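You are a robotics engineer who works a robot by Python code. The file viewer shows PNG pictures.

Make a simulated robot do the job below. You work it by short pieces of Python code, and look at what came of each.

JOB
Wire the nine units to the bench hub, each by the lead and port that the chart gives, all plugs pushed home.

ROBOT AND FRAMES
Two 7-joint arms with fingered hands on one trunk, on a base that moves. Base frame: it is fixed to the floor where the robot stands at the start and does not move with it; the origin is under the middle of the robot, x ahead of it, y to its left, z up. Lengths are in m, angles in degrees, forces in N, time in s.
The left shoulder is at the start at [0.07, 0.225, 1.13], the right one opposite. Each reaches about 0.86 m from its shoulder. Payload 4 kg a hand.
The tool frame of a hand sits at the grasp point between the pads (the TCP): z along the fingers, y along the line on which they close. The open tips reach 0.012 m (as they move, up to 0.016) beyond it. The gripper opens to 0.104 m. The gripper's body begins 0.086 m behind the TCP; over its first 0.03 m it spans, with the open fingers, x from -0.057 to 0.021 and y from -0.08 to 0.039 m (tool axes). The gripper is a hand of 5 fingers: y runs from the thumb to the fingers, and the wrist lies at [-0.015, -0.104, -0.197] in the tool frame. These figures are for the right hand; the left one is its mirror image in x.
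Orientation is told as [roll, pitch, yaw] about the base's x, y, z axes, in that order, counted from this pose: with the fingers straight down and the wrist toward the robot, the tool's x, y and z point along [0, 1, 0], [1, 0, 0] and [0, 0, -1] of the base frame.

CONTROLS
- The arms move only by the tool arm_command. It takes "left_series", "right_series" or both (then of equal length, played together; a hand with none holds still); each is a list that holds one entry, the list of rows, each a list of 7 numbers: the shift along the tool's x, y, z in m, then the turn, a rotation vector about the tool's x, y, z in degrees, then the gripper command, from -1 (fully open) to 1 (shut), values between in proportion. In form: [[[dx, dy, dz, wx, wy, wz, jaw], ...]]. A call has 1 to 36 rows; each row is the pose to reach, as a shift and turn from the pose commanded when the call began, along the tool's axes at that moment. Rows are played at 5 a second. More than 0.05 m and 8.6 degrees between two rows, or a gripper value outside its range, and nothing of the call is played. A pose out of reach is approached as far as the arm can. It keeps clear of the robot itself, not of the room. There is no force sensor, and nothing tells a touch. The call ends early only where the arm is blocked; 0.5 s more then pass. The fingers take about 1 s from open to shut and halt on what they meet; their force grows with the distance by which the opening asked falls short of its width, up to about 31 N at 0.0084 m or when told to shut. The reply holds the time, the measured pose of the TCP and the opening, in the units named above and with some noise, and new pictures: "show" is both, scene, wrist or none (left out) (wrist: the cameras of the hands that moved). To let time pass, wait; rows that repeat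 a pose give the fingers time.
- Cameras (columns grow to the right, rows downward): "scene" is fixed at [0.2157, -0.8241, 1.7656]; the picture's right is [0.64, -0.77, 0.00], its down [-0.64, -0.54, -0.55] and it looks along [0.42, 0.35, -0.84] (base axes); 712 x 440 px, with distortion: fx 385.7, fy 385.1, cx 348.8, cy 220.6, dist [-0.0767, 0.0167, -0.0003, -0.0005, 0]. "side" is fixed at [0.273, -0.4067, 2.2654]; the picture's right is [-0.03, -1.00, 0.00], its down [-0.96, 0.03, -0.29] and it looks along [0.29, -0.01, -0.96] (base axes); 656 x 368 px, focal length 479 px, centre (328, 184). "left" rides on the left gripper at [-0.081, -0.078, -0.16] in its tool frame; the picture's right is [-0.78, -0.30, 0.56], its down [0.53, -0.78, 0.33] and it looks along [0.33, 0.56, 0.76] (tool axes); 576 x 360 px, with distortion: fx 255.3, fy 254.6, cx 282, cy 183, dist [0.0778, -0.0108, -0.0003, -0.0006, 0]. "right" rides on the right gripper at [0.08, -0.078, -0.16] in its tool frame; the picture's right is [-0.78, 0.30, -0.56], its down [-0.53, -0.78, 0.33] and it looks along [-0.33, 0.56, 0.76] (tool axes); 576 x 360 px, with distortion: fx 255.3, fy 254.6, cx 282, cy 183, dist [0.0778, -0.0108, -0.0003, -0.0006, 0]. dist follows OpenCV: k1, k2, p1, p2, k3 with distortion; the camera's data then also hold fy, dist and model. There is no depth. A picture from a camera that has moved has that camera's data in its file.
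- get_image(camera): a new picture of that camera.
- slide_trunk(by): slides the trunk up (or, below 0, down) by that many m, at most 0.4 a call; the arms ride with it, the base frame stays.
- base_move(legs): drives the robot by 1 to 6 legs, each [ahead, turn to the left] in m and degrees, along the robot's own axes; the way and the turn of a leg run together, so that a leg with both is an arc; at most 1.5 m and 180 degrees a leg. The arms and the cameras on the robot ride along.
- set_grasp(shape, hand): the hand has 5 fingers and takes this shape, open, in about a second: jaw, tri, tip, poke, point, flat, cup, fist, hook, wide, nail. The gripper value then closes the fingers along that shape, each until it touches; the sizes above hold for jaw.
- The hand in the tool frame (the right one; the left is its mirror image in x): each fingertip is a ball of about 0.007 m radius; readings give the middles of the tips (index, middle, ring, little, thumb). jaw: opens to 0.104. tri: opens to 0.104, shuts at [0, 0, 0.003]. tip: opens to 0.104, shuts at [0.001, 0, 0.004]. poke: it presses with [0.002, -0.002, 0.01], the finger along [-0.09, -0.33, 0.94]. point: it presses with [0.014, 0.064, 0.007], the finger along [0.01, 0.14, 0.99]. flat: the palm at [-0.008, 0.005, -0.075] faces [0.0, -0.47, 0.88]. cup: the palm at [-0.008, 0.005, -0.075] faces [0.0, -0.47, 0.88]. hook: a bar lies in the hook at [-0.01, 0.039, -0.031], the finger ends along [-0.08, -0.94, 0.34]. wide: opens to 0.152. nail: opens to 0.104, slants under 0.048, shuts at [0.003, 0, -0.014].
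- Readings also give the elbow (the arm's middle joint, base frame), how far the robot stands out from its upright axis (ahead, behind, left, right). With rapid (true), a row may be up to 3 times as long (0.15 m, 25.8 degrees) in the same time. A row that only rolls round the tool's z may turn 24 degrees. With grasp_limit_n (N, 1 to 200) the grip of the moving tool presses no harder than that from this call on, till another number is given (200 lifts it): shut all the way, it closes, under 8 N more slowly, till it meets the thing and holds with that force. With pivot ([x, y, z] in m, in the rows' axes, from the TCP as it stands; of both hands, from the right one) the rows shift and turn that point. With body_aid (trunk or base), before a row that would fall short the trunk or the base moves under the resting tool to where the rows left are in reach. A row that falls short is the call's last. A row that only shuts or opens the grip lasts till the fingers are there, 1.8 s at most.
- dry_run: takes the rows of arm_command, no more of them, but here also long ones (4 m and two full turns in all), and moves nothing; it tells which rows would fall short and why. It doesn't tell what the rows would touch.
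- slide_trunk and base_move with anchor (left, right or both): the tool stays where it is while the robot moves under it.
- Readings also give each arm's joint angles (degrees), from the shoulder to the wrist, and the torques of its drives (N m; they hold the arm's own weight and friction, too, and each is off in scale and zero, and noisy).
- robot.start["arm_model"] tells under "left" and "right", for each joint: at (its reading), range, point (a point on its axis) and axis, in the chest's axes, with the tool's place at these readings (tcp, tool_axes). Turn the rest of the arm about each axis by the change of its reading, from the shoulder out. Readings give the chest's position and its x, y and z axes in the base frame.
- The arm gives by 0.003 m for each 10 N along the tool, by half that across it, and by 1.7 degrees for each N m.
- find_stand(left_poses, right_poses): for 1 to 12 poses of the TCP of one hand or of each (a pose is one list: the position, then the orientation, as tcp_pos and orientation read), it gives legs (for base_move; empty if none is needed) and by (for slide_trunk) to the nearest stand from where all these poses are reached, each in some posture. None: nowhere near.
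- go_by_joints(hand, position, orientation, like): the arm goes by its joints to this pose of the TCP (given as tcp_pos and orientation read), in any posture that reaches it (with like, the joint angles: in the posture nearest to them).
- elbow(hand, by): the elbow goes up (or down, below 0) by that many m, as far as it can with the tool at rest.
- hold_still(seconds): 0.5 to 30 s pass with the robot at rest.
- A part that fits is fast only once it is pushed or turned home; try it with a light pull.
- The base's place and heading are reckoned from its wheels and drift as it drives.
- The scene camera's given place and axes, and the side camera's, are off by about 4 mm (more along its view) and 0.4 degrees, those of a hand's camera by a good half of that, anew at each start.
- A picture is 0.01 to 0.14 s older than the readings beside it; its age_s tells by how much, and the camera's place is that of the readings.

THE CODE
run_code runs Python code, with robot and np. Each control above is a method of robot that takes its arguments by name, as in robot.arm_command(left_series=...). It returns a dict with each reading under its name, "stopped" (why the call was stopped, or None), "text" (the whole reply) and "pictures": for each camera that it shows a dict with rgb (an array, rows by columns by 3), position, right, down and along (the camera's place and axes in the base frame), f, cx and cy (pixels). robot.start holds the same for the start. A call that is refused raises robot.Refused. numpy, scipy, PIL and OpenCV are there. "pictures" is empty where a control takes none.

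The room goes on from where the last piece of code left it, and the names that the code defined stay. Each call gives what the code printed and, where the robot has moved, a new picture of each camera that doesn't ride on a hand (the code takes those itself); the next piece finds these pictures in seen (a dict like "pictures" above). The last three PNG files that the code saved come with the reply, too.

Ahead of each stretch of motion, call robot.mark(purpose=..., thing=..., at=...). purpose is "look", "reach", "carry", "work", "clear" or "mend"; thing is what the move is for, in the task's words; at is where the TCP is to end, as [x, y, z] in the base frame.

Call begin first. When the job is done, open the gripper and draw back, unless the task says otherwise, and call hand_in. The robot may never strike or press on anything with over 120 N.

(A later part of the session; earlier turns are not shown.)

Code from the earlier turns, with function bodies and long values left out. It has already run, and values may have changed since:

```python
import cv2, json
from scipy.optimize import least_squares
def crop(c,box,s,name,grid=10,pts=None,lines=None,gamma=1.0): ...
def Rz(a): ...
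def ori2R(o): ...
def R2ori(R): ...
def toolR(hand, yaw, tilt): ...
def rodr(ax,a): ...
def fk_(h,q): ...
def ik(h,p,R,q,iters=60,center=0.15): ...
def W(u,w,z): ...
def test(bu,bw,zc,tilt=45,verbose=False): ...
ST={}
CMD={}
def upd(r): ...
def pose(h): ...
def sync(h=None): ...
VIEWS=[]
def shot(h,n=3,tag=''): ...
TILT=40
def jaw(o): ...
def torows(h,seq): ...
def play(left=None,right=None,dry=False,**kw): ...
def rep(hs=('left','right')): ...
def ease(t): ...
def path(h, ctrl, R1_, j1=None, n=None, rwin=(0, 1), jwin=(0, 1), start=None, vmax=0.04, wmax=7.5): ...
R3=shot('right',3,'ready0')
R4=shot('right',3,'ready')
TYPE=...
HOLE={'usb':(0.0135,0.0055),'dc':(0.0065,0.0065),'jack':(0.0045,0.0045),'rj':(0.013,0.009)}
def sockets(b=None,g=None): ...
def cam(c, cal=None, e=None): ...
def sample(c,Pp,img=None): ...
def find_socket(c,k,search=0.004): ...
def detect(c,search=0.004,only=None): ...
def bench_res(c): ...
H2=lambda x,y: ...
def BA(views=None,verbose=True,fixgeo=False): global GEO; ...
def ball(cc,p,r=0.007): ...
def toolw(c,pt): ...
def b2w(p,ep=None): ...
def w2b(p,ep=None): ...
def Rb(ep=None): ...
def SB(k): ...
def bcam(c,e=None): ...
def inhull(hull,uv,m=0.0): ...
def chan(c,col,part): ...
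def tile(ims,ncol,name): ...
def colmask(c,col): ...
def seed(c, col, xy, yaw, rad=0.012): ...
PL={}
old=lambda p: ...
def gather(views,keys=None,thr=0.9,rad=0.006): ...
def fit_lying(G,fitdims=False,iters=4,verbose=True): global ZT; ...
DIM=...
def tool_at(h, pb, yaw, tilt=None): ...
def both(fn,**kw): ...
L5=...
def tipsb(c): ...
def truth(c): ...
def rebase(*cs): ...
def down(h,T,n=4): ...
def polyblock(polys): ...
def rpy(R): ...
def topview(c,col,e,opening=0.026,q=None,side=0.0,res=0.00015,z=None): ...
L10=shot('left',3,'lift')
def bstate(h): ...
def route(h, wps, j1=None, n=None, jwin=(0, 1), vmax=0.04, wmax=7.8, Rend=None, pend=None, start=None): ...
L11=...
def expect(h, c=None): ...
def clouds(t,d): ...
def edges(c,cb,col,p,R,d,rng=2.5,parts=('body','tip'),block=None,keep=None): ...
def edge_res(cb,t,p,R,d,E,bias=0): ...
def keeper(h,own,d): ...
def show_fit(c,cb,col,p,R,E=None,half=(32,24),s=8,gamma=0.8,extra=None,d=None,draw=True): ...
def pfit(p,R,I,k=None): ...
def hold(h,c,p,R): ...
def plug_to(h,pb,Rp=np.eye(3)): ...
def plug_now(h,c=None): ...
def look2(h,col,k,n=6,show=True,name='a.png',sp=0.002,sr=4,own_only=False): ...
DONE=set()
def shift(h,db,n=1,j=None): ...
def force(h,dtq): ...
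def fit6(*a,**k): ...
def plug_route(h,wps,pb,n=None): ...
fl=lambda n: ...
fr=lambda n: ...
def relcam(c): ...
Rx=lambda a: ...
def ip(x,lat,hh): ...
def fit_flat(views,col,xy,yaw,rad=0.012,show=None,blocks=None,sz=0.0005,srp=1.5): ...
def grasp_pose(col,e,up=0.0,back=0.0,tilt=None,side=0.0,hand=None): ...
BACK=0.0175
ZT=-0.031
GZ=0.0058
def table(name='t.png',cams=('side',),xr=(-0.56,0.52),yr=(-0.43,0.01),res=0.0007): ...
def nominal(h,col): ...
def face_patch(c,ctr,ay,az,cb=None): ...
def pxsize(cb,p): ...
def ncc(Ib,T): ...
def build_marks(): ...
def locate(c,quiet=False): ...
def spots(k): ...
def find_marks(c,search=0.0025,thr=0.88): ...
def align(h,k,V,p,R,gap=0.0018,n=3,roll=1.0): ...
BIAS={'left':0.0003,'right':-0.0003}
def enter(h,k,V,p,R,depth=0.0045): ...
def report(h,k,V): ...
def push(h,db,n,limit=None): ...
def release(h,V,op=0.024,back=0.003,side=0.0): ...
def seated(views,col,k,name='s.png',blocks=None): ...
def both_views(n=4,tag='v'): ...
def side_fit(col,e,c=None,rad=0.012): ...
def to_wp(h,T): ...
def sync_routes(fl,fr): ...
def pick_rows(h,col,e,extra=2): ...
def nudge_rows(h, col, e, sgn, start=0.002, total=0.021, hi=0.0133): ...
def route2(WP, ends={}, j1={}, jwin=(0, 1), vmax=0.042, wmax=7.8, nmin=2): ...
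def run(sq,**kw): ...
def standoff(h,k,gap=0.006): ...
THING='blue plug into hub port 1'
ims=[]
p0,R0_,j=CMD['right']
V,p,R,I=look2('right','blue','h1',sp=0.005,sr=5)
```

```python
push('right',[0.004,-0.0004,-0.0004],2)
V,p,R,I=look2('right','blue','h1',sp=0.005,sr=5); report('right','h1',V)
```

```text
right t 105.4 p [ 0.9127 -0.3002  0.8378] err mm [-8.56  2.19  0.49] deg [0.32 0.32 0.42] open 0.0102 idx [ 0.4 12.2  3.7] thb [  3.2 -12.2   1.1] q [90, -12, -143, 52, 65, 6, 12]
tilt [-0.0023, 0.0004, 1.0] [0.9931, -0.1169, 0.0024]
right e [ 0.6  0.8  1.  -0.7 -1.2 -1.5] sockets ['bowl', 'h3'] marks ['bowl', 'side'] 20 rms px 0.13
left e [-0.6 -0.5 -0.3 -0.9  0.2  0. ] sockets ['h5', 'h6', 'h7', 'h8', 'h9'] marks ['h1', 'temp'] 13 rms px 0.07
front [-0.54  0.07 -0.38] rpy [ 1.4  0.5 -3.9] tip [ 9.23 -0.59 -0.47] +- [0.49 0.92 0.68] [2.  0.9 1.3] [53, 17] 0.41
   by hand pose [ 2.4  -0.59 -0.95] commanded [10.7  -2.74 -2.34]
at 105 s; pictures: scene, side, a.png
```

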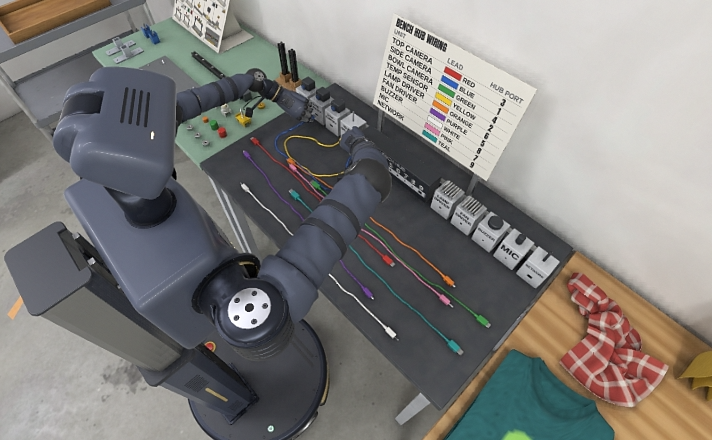

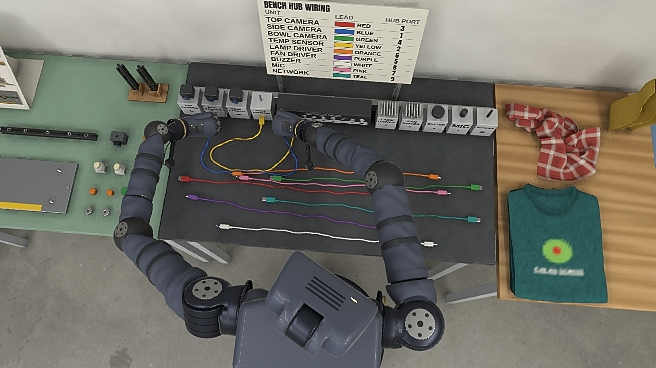

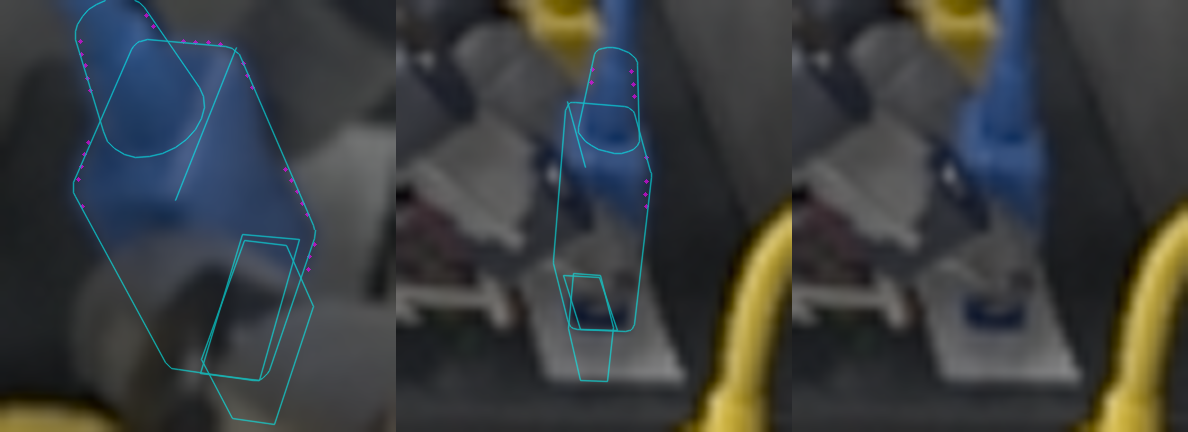

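```python
def release(h,V,op=0.024,back=0.0025,side=0.0,up=0.028,away=(-0.012,0.0)):
    tp,tR=truth(V[0]); R_=CMD[h][1]; j=CMD[h][2]; q=tp+Rb()@np.array([-back,0,0]); B=lambda *d:q+Rb()@np.array(d)
    end=B(away[0],side+away[1],up)
    robot.mark(purpose='clear',thing=THING,at=end.tolist())
    play(**{h:path(h,[q],R_,n=2)+[(B(0,side*0.5,0),R_,jaw(op))]})
    play(**{h:path(h,[B(0,side,0.004),B(-0.001,side,0.7*up),end],R_,n=4)},grasp_limit_n=14)
release('right',V,op=0.019,side=0.0012,away=(-0.02,0.005)); DONE.add('h1')
V,p,R,I=look2('left','blue','side',sp=0.003,sr=6); report('left','side',V)
seated([V[0],V[1]],'blue','h1'); seated([V[1]],'yellow','h2',name='b.png')
```

```text
right t 107.0 p [ 0.9092 -0.2997  0.8384] err mm [-1.68 -1.17 -0.4 ] deg [0.   0.15 0.01] open 0.022 idx [ 0.1 16.3  4.1] thb [  1.8 -13.9   0.4] q [89, -9, -136, 54, 64, 1, 7]
right t 108.3 p [ 0.8916 -0.2926  0.8685] err mm [-0.08 -2.01  1.7 ] deg [0.   0.15 0.01] open 0.0202 idx [-0.4 16.9  3.9] thb [  0.9 -16.8   2.5] q [89, -2, -122, 64, 60, -10, 1]
left e [ 0.2 -0.2  0.3  0.2 -0.9  1.8] sockets ['h4', 'h5', 'h6', 'h7', 'h8', 'h9'] marks ['h1', 'temp'] 14 rms px 0.07
right e [-0.2  0.9  0.5 -0.4 -0.8  0. ] sockets ['bowl', 'h3'] marks ['bowl', 'side'] 19 rms px 0.14
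front [-14.69  -0.06  -0.33] rpy [ 2.9 -2.4 -1. ] tip [-4.9  -0.23  0.08] +- [0.29 0.49 0.37] [2.  0.6 0.8] [45, 40] 0.27
   by hand pose [-16.38  -0.65   1.35] commanded [-15.8   0.   -0. ]
front [-1.   -0.13 -0.04] rpy [-0.3  0.9 -1.8] tip [ 8.79 -0.44 -0.19] +- [0.22 0.25 0.2 ] [0.7 0.3 0.5] [76, 101] 0.49
front [-1.39 -0.27 -0.06] rpy [-1.4 -2.4  2.7] tip [8.39 0.19 0.35] +- [0.53 0.17 0.27] [0.7 0.4 0.2] [117] 0.6
at 108 s; pictures: scene, side, a.png, s.png, b.png
```

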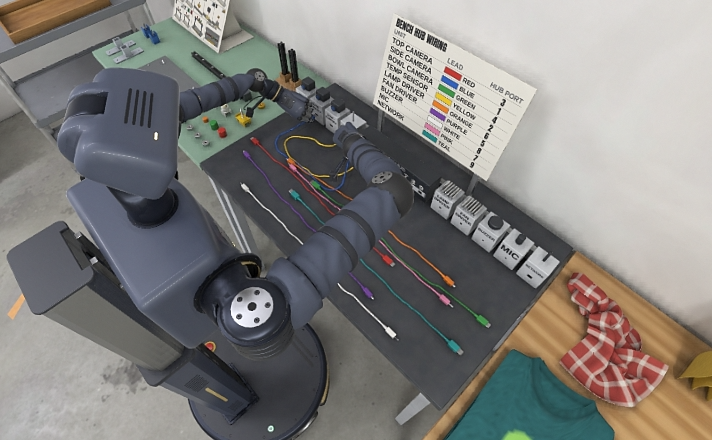

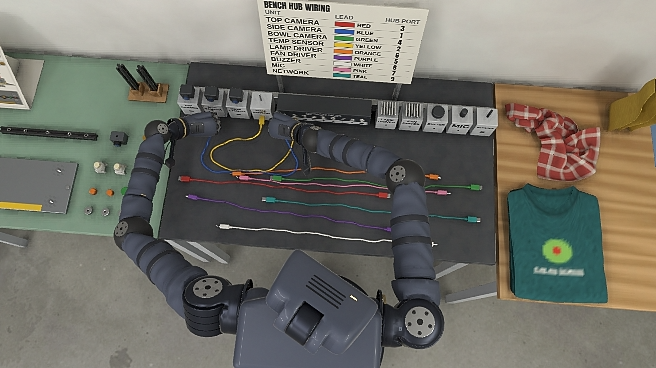

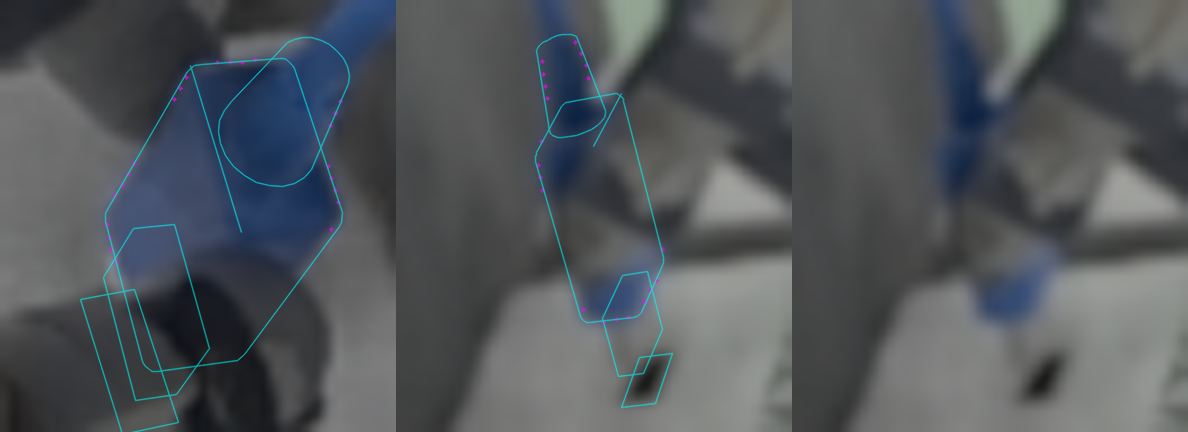

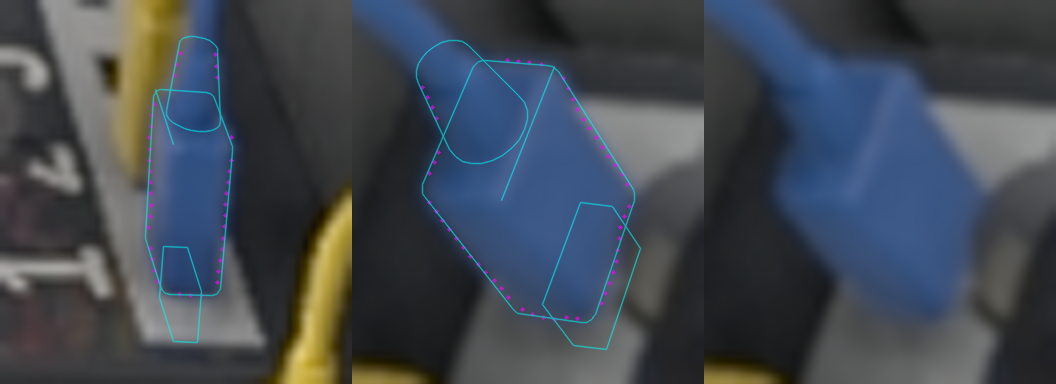

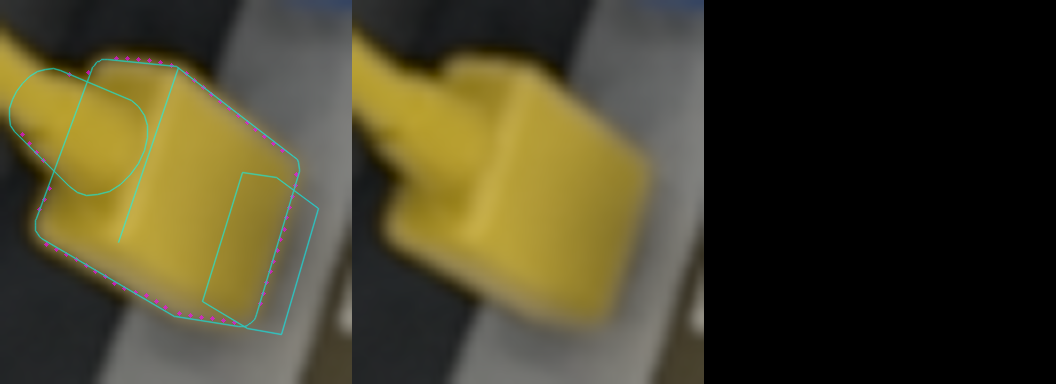

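```python
THING='blue plug into the SIDE CAMERA'
def enter(h,k,V,p,R,depth=0.0045):
    hold(h,V[0],p,R); t=DIM[TYPE[k]][4]; tip=p+R[:,0]*t-SB(k); d=np.array([0,BIAS[h],0])-tip*[0,1,1]
    p0,R0_,j=CMD[h]; x0=min(tip[0],-0.0003); xs=([x0+0.0012] if x0<-0.0035 else [])+[max(x0,-0.0013),0.0008,depth*0.6,depth]
    robot.mark(purpose='work',thing=THING,at=plug_to(h,SB(k))[0].tolist())
    play(**{h:[(p0+Rb()@(d+[x-tip[0],0,0]),R0_,j) for x in xs]})
    print('tilt',ST['chest axes'][2])
enter('left','side',V,p,R)
V,p,R,I=look2('left','blue','side',sp=0.004,sr=5); report('left','side',V)
```

```text
left t 109.8 p [ 0.931  -0.0676  0.8377] err mm [-1.05  0.72 -0.65] deg [-0.1   0.16 -0.11] open 0.0096 idx [-0.5 10.9  2.9] thb [ -1.1 -13.5   3. ] q [48, 51, -49, 58, 115, -54, -125]
tilt [-0.0002, 0.0002, 1.0]
left e [ 0.3  0.   0.3 -0.8  0.4  0.7] sockets ['h4', 'h5', 'h6', 'h7', 'h8'] marks ['h1', 'temp'] 16 rms px 0.08
right e [-0.1  1.   0.3 -0.3 -0.6  0.5] sockets ['bowl', 'h3'] marks ['bowl', 'side'] 21 rms px 0.13
front [-7.34  0.87 -0.53] rpy [ 1.5 -3.4 -2.4] tip [2.43 0.46 0.05] +- [0.31 0.5  0.38] [1.9 0.6 0.8] [46, 36] 0.35
   by hand pose [-6.17  1.06 -0.84] commanded [-5.29  0.47 -0.41]
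at 110 s; pictures: scene, side, a.png
```

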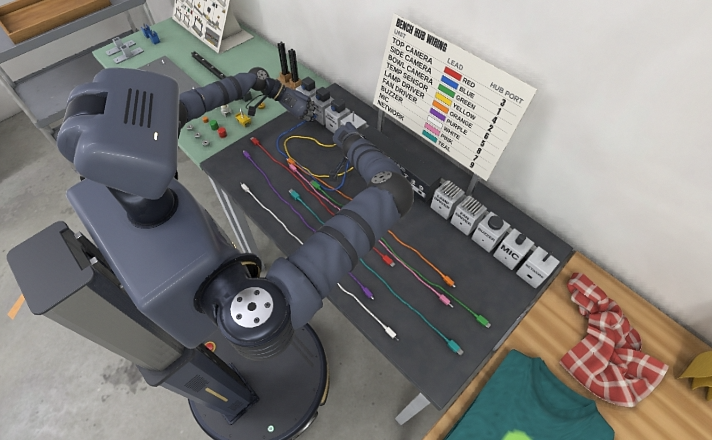

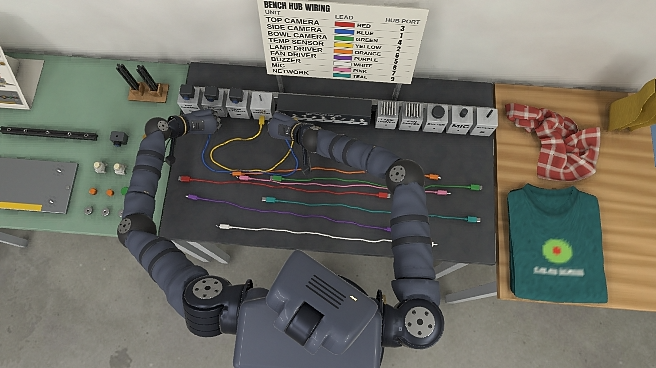

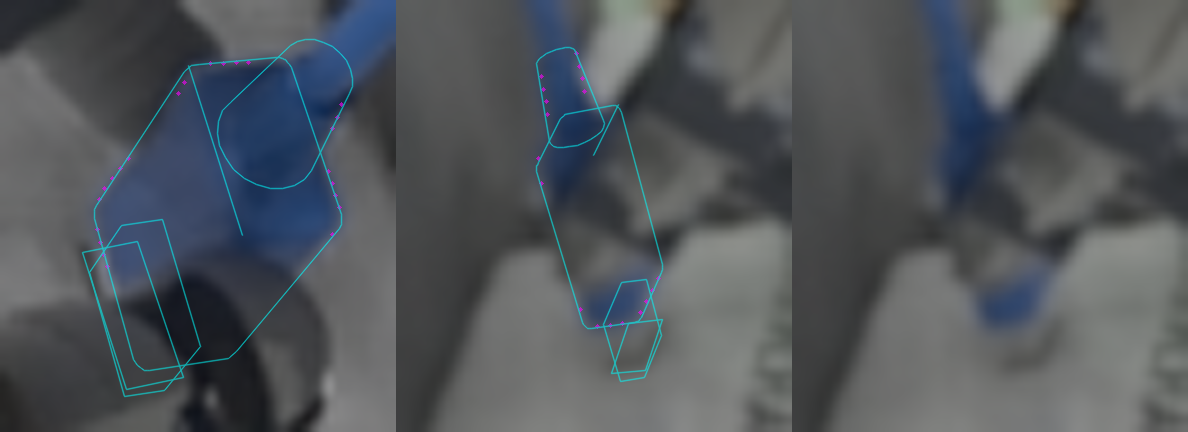

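```python
def drive(h,k,R,total,ff=(0,0),limit=22,gain=0.9):
    r=np.radians(rpy(R)); L=0.028*gain; c=np.array([0,L*np.sin(r[2]),-L*np.sin(r[1])]); p0,R0_,j=CMD[h]; n=int(np.ceil(total/0.0035))
    xs=[0.0008]+[total*(i+1)/n for i in range(n)]
    play(**{h:[(p0+Rb()@(c+[x,ff[0]*min(1,x/0.008),ff[1]*min(1,x/0.008)]),R0_,j) for x in xs]},grasp_limit_n=limit); print('tilt',ST['chest axes'][2])
drive('left','side',R,0.016,(-0.001,-0.0007))
V,p,R,I=look2('left','blue','side',sp=0.005,sr=5); report('left','side',V)
```

```text
left t 111.8 p [ 0.9403 -0.0699  0.8396] err mm [-7.4   2.37  0.46] deg [ 0.47  0.7  -0.  ] open 0.0078 idx [-0.5 10.9  2.9] thb [ -3.2 -13.2   3. ] q [50, 49, -50, 55, 113, -55, -124]
tilt [-0.0025, 0.0005, 1.0]
left e [-1.6 -0.5 -0.8 -0.9 -1.3 -1. ] sockets ['bowl', 'h4', 'h5', 'h6'] marks ['h1', 'temp'] 17 rms px 0.08
right e [ 0.6  1.2 -0.4 -0.9 -0.5 -0.3] sockets ['bowl', 'h3'] marks ['bowl', 'side'] 16 rms px 0.17
front [ 0.01  0.64 -0.08] rpy [-0.6  0.3  2.6] tip [ 9.8   1.08 -0.13] +- [0.54 0.82 0.58] [2.1 0.7 1.2] [44, 21] 0.44
   by hand pose [ 1.47 -0.82 -0.23] commanded [10.71 -1.59  0.38]
at 112 s; pictures: scene, side, a.png
```

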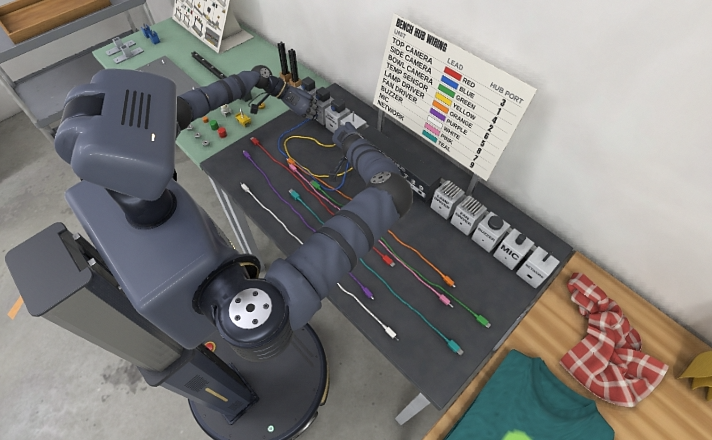

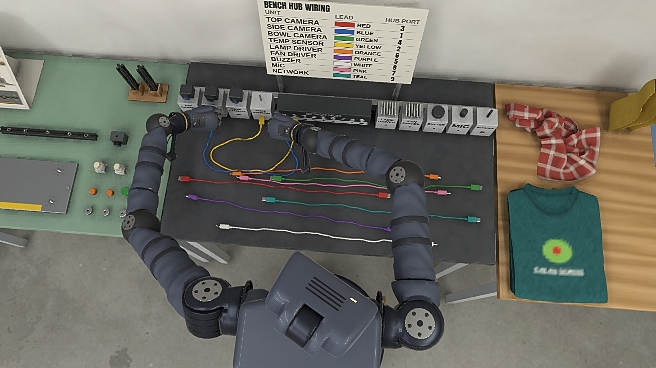

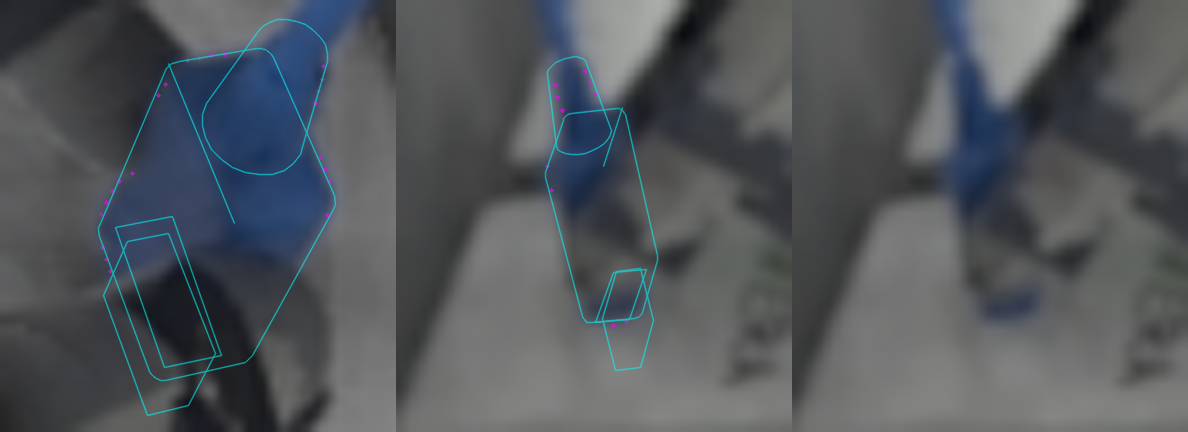

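```python
release('left',V,op=0.024,away=(-0.015,0)); DONE.add('side')
Lv,Rv=both_views(); seated([Lv,Rv],'blue','side'); rebase(Lv,Rv)
c=table(xr=(-0.56,0.52),yr=(-0.43,0.01))
s_,pp=side_fit('orange','R',c)
```

```text
left t 113.6 p [ 0.937  -0.0702  0.8378] err mm [ 0.79 -0.06 -0.96] deg [0.41 0.2  0.2 ] open 0.0256 idx [ 0.3 18.4  3.6] thb [ -1.8 -20.5   3.7] q [49, 50, -49, 58, 113, -54, -124]
left t 114.8 p [ 0.9209 -0.0665  0.8667] err mm [-0.42  1.86 -0.06] deg [0.41 0.2  0.3 ] open 0.0257 idx [ 0.3 18.4  3.6] thb [ -1.8 -20.5   3.7] q [48, 55, -50, 66, 114, -53, -119]
left e [-0.6 -0.2 -0.  -0.9 -0.6 -1.1] sockets ['bowl', 'h5', 'h6', 'h7', 'h8', 'h9'] marks ['h1', 'side', 'temp'] 25 rms px 0.07
right e [-0.3  0.7 -1.  -0.7  0.  -1.1] sockets ['top', 'bowl', 'h3'] marks ['bowl', 'side'] 22 rms px 0.15
front [-0.39 -0.23 -0.15] rpy [-1.1 -0.4  0.1] tip [ 9.41 -0.22 -0.09] +- [0.26 0.23 0.21] [0.8 0.3 0.4] [98, 73] 0.58
side orange R 0.97 [-156.1 -377.9  -25.1] -89.59205830200207
at 115 s; pictures: scene, side, s.png, t.png
```

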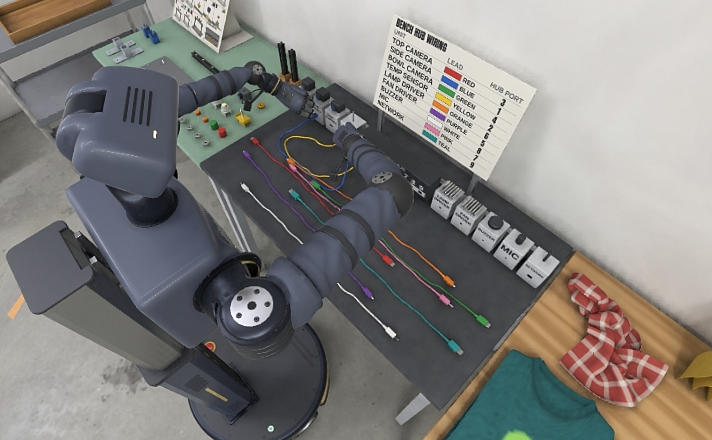

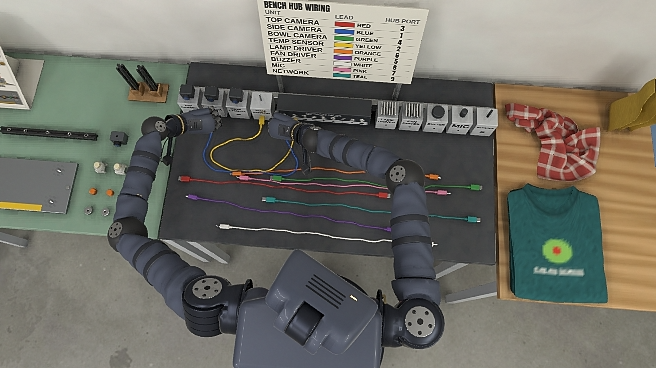

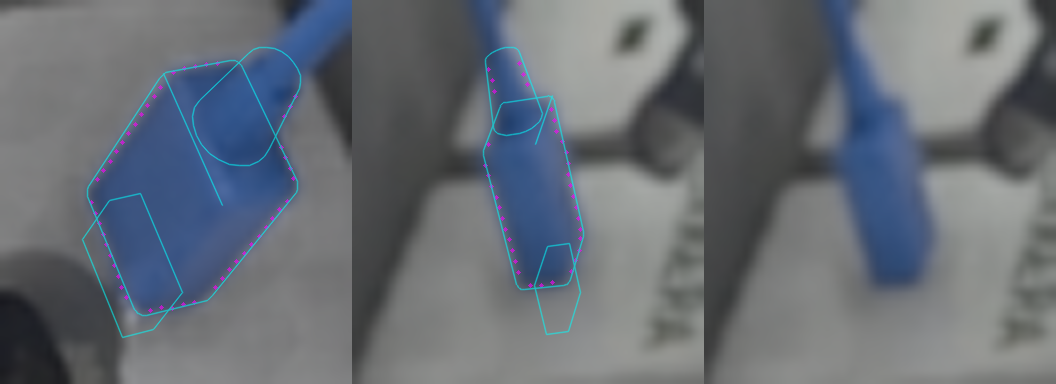

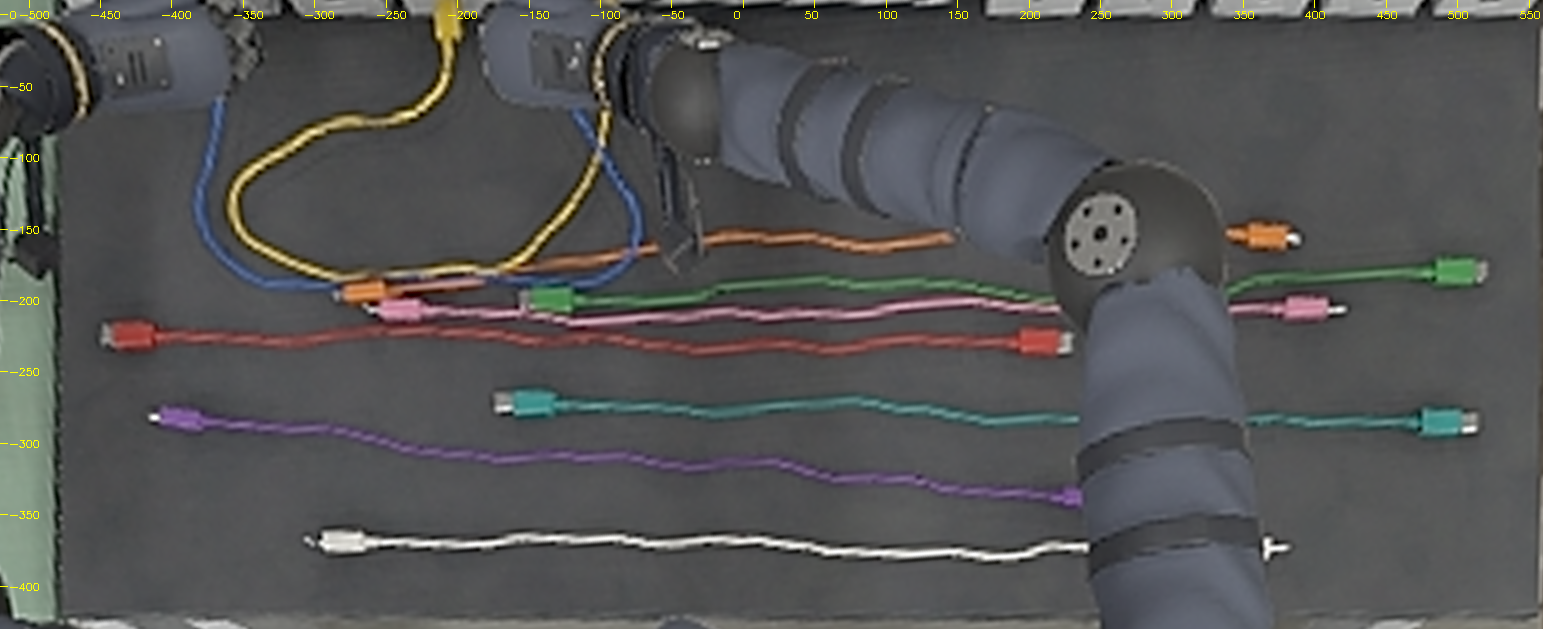

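```python
def reach(h,wp,seedq=None):
    p,R=tool_at(h,wp[:3],wp[3],wp[4] if len(wp)>4 else TILT); Cx=np.array(ST['chest axes']); c=np.array(ST['chest position']); best=None
    for q0 in ([47,10,-70,85,-5,-100,44],[80,15,-115,90,30,-95,75],[60,50,-80,90,20,-70,30]):
        r=ik(h,Cx@(p-c),Cx@R,q0,50)
        if best is None or (r[1]<0.001,r[2])>(best[1]<0.001,best[2]): best=r
    print(h,wp,np.round(best[0]).astype(int),'err',round(best[1],3),'margin',round(best[2]))
for wp in [(-0.16,0.03,-0.025,90),(-0.16,-0.02,-0.025,90),(-0.16,0.03,-0.025,90,33),(-0.2,0.11,-0.025,90),(-0.2,0.04,-0.025,90),(-0.275,0.14,-0.025,85),(-0.37,0.272,-0.025,90)]: reach('left',wp)
for wp in [(-0.229,-0.2,-0.025,-89),(-0.338,-0.232,-0.025,-95),(-0.37,-0.35,-0.025,-90),(-0.15,-0.62,0.03,-85)]: reach('right',wp)
eR=to_wp('right',grasp_pose('orange','R',0.028))
sq=route2({'left':[(-0.10,0.27,0.09,40),(-0.17,0.13,0.07,85)],'right':[(-0.085,-0.12,0.07,-40),eR]},j1={'left':jaw(0.024),'right':jaw(0.024)})
robot.mark(purpose='reach',thing='orange lead, right plug',at=sq['right'][-1][0].tolist())
if run(sq,grasp_limit_n=14):
    Lv,Rv=both_views(tag='hov')
    tile([crop(c,(0,0,576,360),1.6,None,grid=0,gamma=0.7) for c in (Lv,Rv)],1,'b.png')
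```

```text
left (-0.16, 0.03, -0.025, 90) [  73    4 -109   83   33 -102   75] err 0.0 margin 13
left (-0.16, -0.02, -0.025, 90) [  70   -4 -107   74   32 -103   73] err 0.0 margin 12
left (-0.16, 0.03, -0.025, 90, 33) [  72    8 -106   88   32  -99   77] err 0.0 margin 16
left (-0.2, 0.11, -0.025, 90) [  75   17 -113  102   31 -105   81] err 0.0 margin 10
left (-0.2, 0.04, -0.025, 90) [  76    5 -115   93   38 -105   84] err 0.0 margin 10
left (-0.275, 0.14, -0.025, 85) [   9   17  -50  119  -36 -104   20] err 0.0 margin 11
left (-0.37, 0.272, -0.025, 90) [   0   49  -53  138  -25 -106   43] err 0.0 margin 6
right (-0.229, -0.2, -0.025, -89) [  73   24 -114  111   27 -107   83] err 0.0 margin 8
right (-0.338, -0.232, -0.025, -95) [-13   4 -34 126 -56 -95  10] err 0.0 margin 18
right (-0.37, -0.35, -0.025, -90) [  38   61  -95  139   -9 -109   68] err 0.0 margin 5
right (-0.15, -0.62, 0.03, -85) [ 36  76 -55  93  23 -49  25] err 0.0 margin 51
DRY 16 every row is in reach
left fingertips at the last pose, as now bent (base frame): [[0.783, -0.279, 0.901], [0.755, -0.299, 0.946], [0.753, -0.292, 0.963], [0.752, -0.287, 0.975], [0.744, -0.272, 0.902]]
right fingertips at the last pose, as now bent (base frame): [[0.734, -0.766, 0.831], [0.716, -0.738, 0.876], [0.712, -0.745, 0.893], [0.711, -0.749, 0.905], [0.701, -0.761, 0.831]]
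left t 118.3 p [ 0.7625 -0.278   0.9049] err mm [-0.21 -0.76  0.61] deg [-0.24 -0.15 -0.06] open 0.0257 idx [ 0.3 18.4  3.6] thb [ -1.8 -20.5   3.7] q [48, 23, -65, 111, -1, -115, 33]
right t 118.3 p [ 0.719  -0.7642  0.8342] err mm [ 0.41 -2.7  -2.89] deg [ 0.39 -0.14 -0.17] open 0.0237 idx [ 0.8 17.3  3.9] thb [ -0.8 -19.9   2.3] q [70, 50, -101, 109, 18, -88, 60]
left e [-1.3  0.   0.6  0.4 -1.1  1.6] sockets ['h3', 'h4'] marks ['h1', 'h4', 'temp'] 16 rms px 0.09
right e [-0.5  1.  -0.1  1.5  1.5 -0.6] sockets ['fan', 'buzz'] marks ['buzz', 'fan'] 24 rms px 0.17
at 118 s; pictures: scene, side, b.png
```

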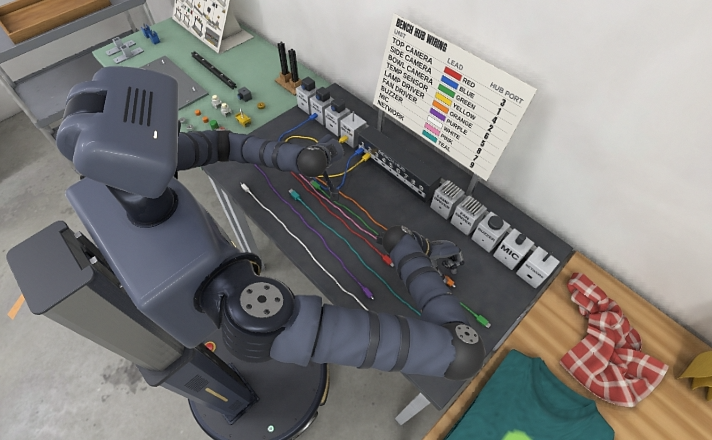

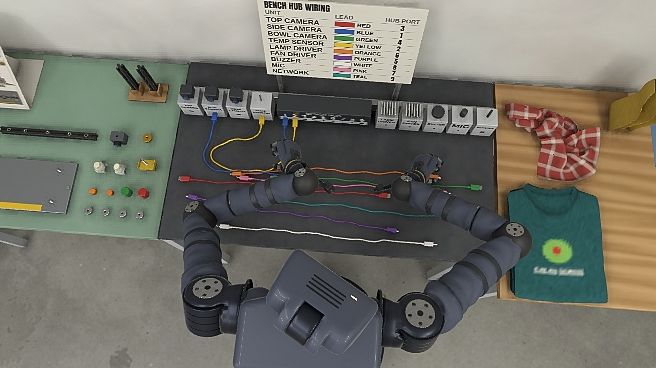

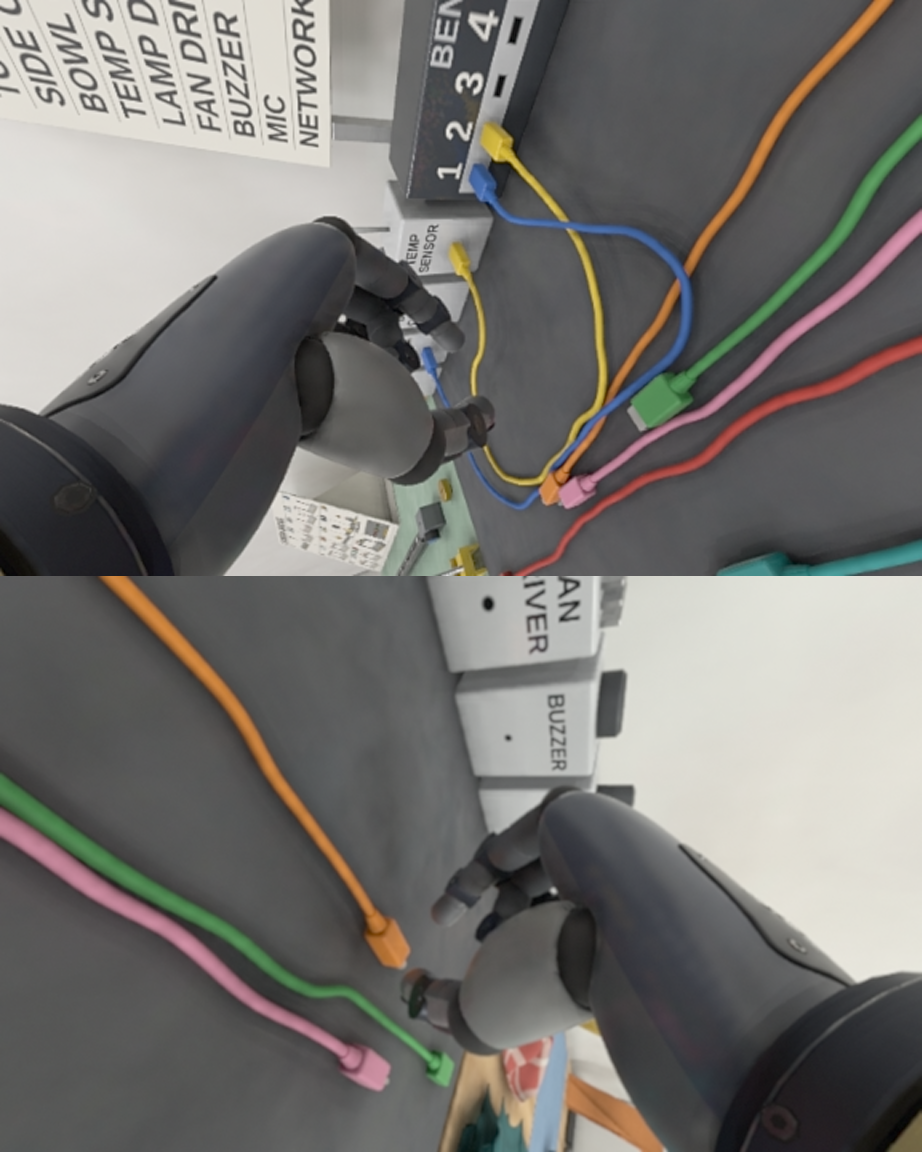

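```python
Ef=BA(verbose=False); build_marks()
for c in(Lv,Rv): locate(c)
hv=[c for c in VIEWS if c['tag']=='hov']; print([(c['id'],c['hand']) for c in hv])
oldL=[L5,L10,L11]+[c for c in hv if c['hand']=='left'][1:2]
rv=[c for c in hv if c['hand']=='right']
G=[(c,'orange','L',None) for c in oldL]+[(c,'orange','R',None) for c in (rv[2],Rv)]+[(Rv,'pink','R',None),(R4,'pink','R',None),(R3,'pink','L',None)]
PL['orange','L']=np.array([-0.1576,0.2787,90.1]); keepD={k:v.copy() for k,v in DIM.items()}; keepZ=ZT
ims,off=fit_lying(G,True,iters=6); print(np.round(off,1).tolist())
tile([cv2.resize(i,None,fx=1,fy=1) for i in ims],5,'b.png'); newD=dict(DIM); DIM.update(keepD); ZT=keepZ
```

```text
{'top': 0, 'side': 16, 'bowl': 17, 'temp': 16, 'h1': 3, 'h2': 0, 'h3': 3, 'h4': 3, 'h5': 3, 'h6': 3, 'h7': 0, 'h8': 0, 'h9': 0, 'lamp': 18, 'fan': 16, 'buzz': 18, 'mic': 9, 'net': 9}
left e [-1.3 -0.3  0.6  0.8 -1.3  1.9] sockets ['h3', 'h4'] marks ['h1', 'h3', 'h4', 'temp'] 20 rms px 0.1
right e [-0.2  0.7 -0.2  1.8  1.4  0. ] sockets ['fan', 'buzz'] marks ['buzz', 'fan'] 26 rms px 0.07
[(7, 'left'), (8, 'right'), (14, 'right'), (41, 'left'), (43, 'left'), (59, 'left'), (60, 'right'), (62, 'left'), (63, 'right'), (84, 'left'), (85, 'right')]
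ZT -0.032334035165481924 0.00011536898878378652
usb [27.  15.8  9.8  1.4  9.8 12.   4. ] +- [3.  3.  3.  0.5 3.  2.  2. ]
dc [28.76 13.09 11.5   1.29  7.62  4.62  4.62] +- [0.14 0.12 0.1  0.18 0.08 0.02 0.03]
jack [28.72 12.44 12.17  2.13 14.    3.    3.  ] +- [0.74 0.09 0.37 0.35 3.   0.12 0.12]
rj [26.  15.6 13.6  1.5 12.6 11.2  7.5] +- [3.  3.  3.  0.5 3.  2.  2. ]
('orange', 'L') [-157.2  280.4   90. ] +- [0.1 0.1 0. ] 4
('orange', 'R') [-156.6 -380.2  -94.2] +- [0.1 0.1 0.1] 2
('pink', 'L') [-205.8  252.2   90.1] +- [0.4 0.2 0.3] 1
('pink', 'R') [-206.9 -408.5  -89.7] +- [0.2 0.5 0.2] 2
[[-0.2, -0.4], [1.2, 0.8], [-0.2, 0.0], [-0.0, 0.2], [0.1, -0.2], [0.5, 0.5], [-0.1, 0.0], [0.1, -0.1], [0.0, -0.0]]
at 118 s; pictures: b.png
```

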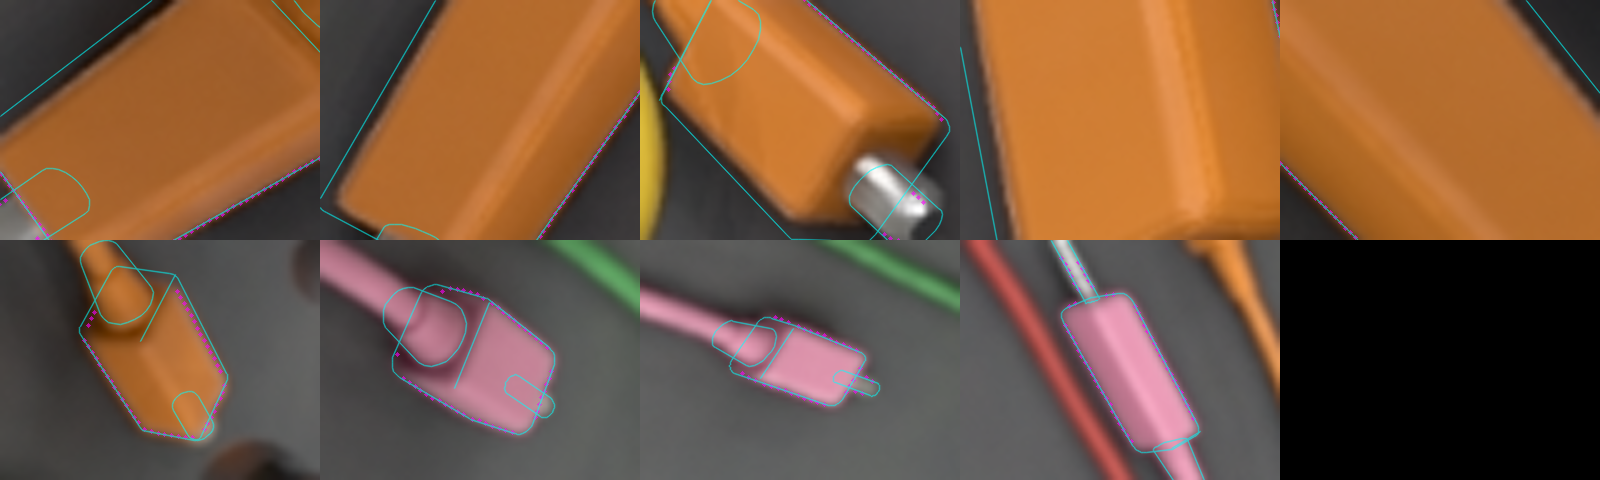

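```python
def fit_dims(items,t,rngs=(7,6,5,4,3,2,1.5,1.5)):
    # items: (view, colour, key of the lying place)
    keys=sorted({i[2] for i in items}); col=items[0][1]; d0=DIM[t].copy(); nk=len(keys)
    x=np.concatenate([d0,[ZT]]+[Q0[k] for k in keys]+[np.zeros(3*len(items))]); cbs=[bcam(i[0]) for i in items]
    def st(x,i):
        d=x[:7].copy()
        if t in('dc','jack'): d[6]=d[5]
        q=x[8+3*keys.index(items[i][2]):][:3]; o=x[8+3*nk+3*i:][:3]
        return np.array([q[0],q[1],x[7]+d[2]/2])+o,Rz(q[2]),d
    for rg in rngs:
        EE=[edges(it[0],cbs[i],it[1],*st(x,i),rg*min(1,0.12/np.linalg.norm(cbs[i]['position']-st(x,i)[0]))+0.5 if rg>2 else rg) for i,it in enumerate(items)]
        def res(x):
            r=np.concatenate([edge_res(cbs[i],t,*st(x,i),EE[i])/0.4 for i in range(len(items))]); k=max(1.2,rg)
            return np.concatenate([np.sign(r)*k*np.sqrt(np.log1p((r/k)**2)),(x[:7]-d0)/[.002,.002,.002,.0004,.003,.001,.001],[(x[7]-ZT)/0.0005],x[8+3*nk:]/0.0004])
        s=least_squares(res,x,x_scale='jac',max_nfev=30); x=s.x
    print(t,np.round(st(x,0)[2]*1000,2),'ZT',round(x[7]*1000,2),np.round(x[8:8+3*nk].reshape(-1,3)*[1000,1000,1],1).tolist(),'rms',np.sqrt(np.mean(s.fun**2)))
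    ims=[]
    for i,it in enumerate(items):
        p,R,d=st(x,i); dist=np.linalg.norm(cbs[i]['position']-p); hf=int(np.clip(7.5/dist,22,80))
        ims.append(cv2.resize(show_fit(it[0],cbs[i],it[1],p,R,EE[i],half=(hf,hf),s=max(2,int(160/hf)),d=d),(320,320)))
    return st(x,0)[2],ims
Q0={'oL':[-0.1576,0.2787,90.1],'oR':[-0.1563,-0.3775,-89.6],'pL':[-0.2053,0.2518,90.2],'pR':[-0.2065,-0.406,-89.9]}
d1,i1=fit_dims([(c,'orange','oL') for c in oldL]+[(c,'orange','oR') for c in (rv[2],Rv)],'dc')
d2,i2=fit_dims([(Rv,'pink','pR'),(R4,'pink','pR'),(R3,'pink','pL'),(rv[2],'pink','pR')],'jack')
tile(i1+i2,5,'b.png')
```

```text
dc [27.76 11.92 11.97  1.9  11.03  1.41  1.41] ZT -31.57 [[-158.4, 279.6, 90.2], [-157.9, -379.7, -94.4]] rms 0.6123016118930085
jack [28.19 12.13 12.11  1.89 12.97  3.52  3.52] ZT -31.47 [[-206.5, 252.3, 90.1], [-207.0, -407.0, -89.7]] rms 0.36664929436546045
at 118 s; pictures: b.png
```

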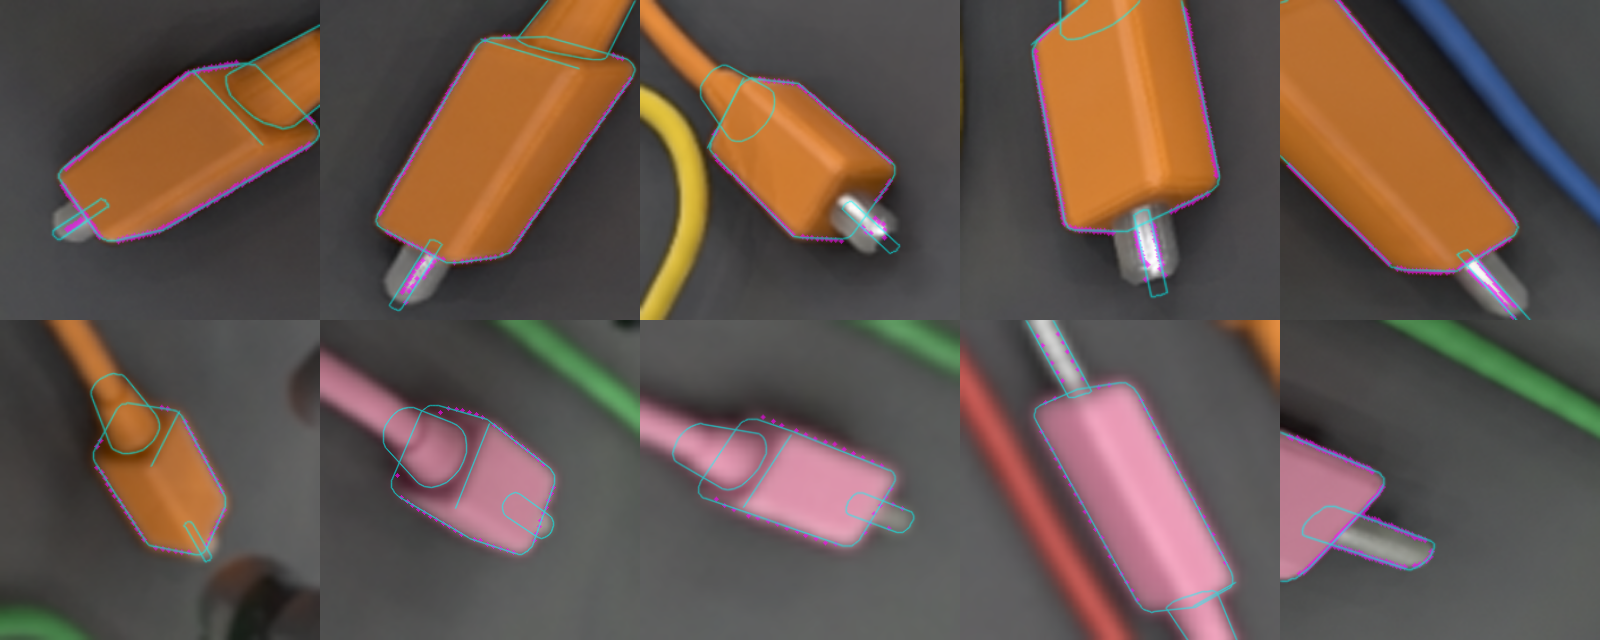

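```python
import inspect
print(DIM,HOLE,TYPE,ZT,TILT,BACK,GZ,BIAS)
print(bstate('left'),bstate('right'))
```

```text
{'usb': array([0.027 , 0.0158, 0.0098, 0.0014, 0.0098, 0.012 , 0.004 ]), 'dc': array([0.0265, 0.012 , 0.0118, 0.0014, 0.0095, 0.005 , 0.005 ]), 'jack': array([0.0265, 0.0122, 0.0118, 0.0015, 0.014 , 0.0033, 0.0033]), 'rj': array([0.026 , 0.0156, 0.0136, 0.0015, 0.0126, 0.0112, 0.0075])} {'usb': (0.0135, 0.0055), 'dc': (0.0065, 0.0065), 'jack': (0.0045, 0.0045), 'rj': (0.013, 0.009)} {'top': 'usb', 'side': 'usb', 'bowl': 'usb', 'temp': 'usb', 'h1': 'usb', 'h2': 'usb', 'h3': 'usb', 'h4': 'usb', 'h5': 'dc', 'h6': 'dc', 'h7': 'jack', 'h8': 'jack', 'h9': 'rj', 'lamp': 'dc', 'fan': 'dc', 'buzz': 'jack', 'mic': 'jack', 'net': 'rj'} -0.031 40 0.0175 0.0058 {'left': 0.0003, 'right': -0.0003}
[-0.1702  0.1303  0.0703 84.9753 40.    ] [ -0.1567  -0.359    0.0031 -89.6167  40.    ]
at 118 s; pictures: none, as the robot has not moved
```

```python
c=table()
```

```text
at 118 s; pictures: t.png
```

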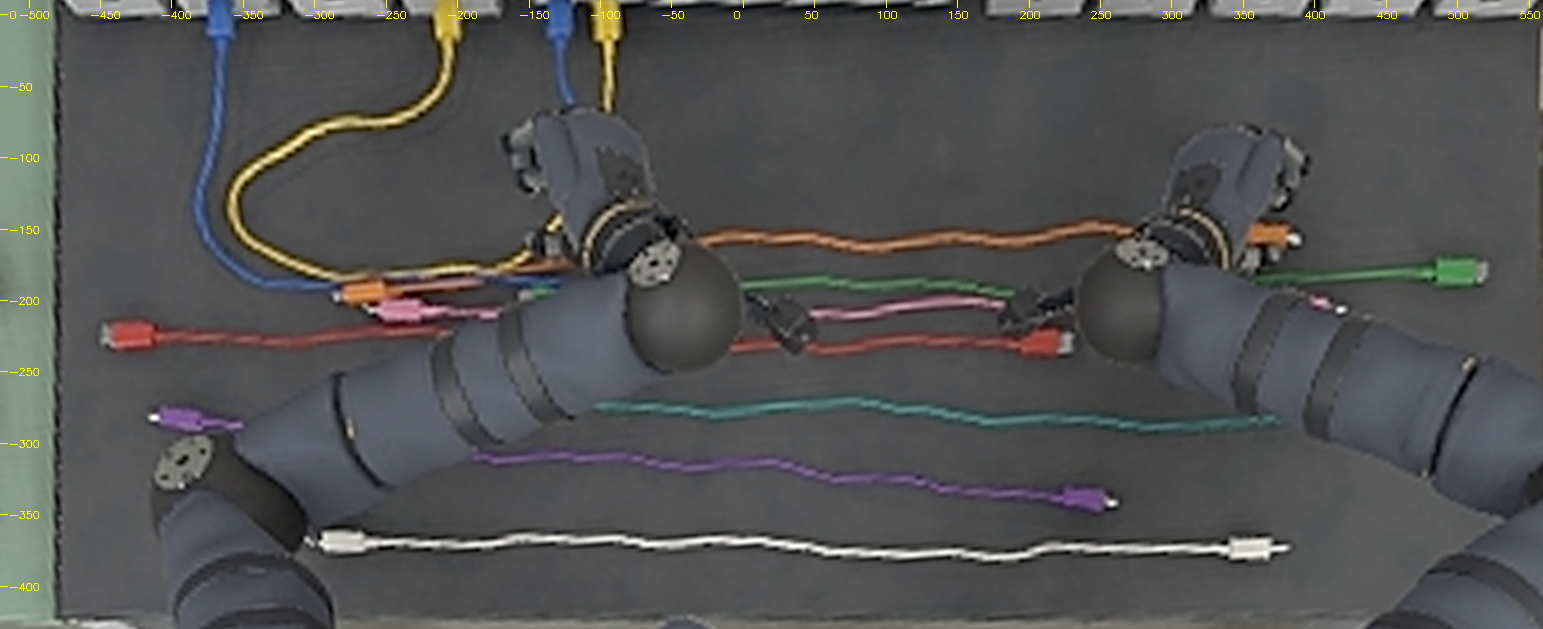

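```python
DIM['dc']=np.array([28,12,12,1.9,8.8,5.4,5.4])/1000
DIM['jack']=np.array([28,12,12,1.9,13,3.5,3.5])/1000
Lv,Rv=both_views()
print(np.round((truth(Rv)[0]-CMD['right'][0])*1000,1),np.round((truth(Lv)[0]-CMD['left'][0])*1000,1))
PL['orange','R'],im=fit_flat([Rv],'orange',[-0.1579,-0.3797],-94,rad=0.006,sz=0.0004)
tile(im+[topview(Rv,'orange','R',0.024)],2,'a.png')
from PIL import Image
Image.fromarray(np.hstack([Lv['rgb'],Rv['rgb']]).astype(np.uint8)).resize((1728,540)).save('b.png')
print(PL['orange','R'],ST['right_opening'],CMD['right'][2])
```

```text
left e [-1.3 -0.3  0.6  0.8 -1.3  1.9] sockets ['h3', 'h4'] marks ['h1', 'h3', 'h4', 'temp'] 19 rms px 0.1
right e [-0.2  0.7 -0.2  1.8  1.4 -0. ] sockets ['fan', 'buzz'] marks ['buzz', 'fan'] 26 rms px 0.07
[ 0.2 -2.  -3.1] [-1.5 -1.1  1.2]
orange 0.99 front [-157.79 -379.6   -25.5 ] rpy [ -0.4   0.9 -93.3] tip [-158.3  -388.38  -25.64] +- [0.26 0.54 0.31] [1.  0.5 0.4] [106] 0.46
[ -0.1578  -0.3796 -93.3   ] 0.0237 0.5384615384615384
at 118 s; pictures: a.png, b.png
```

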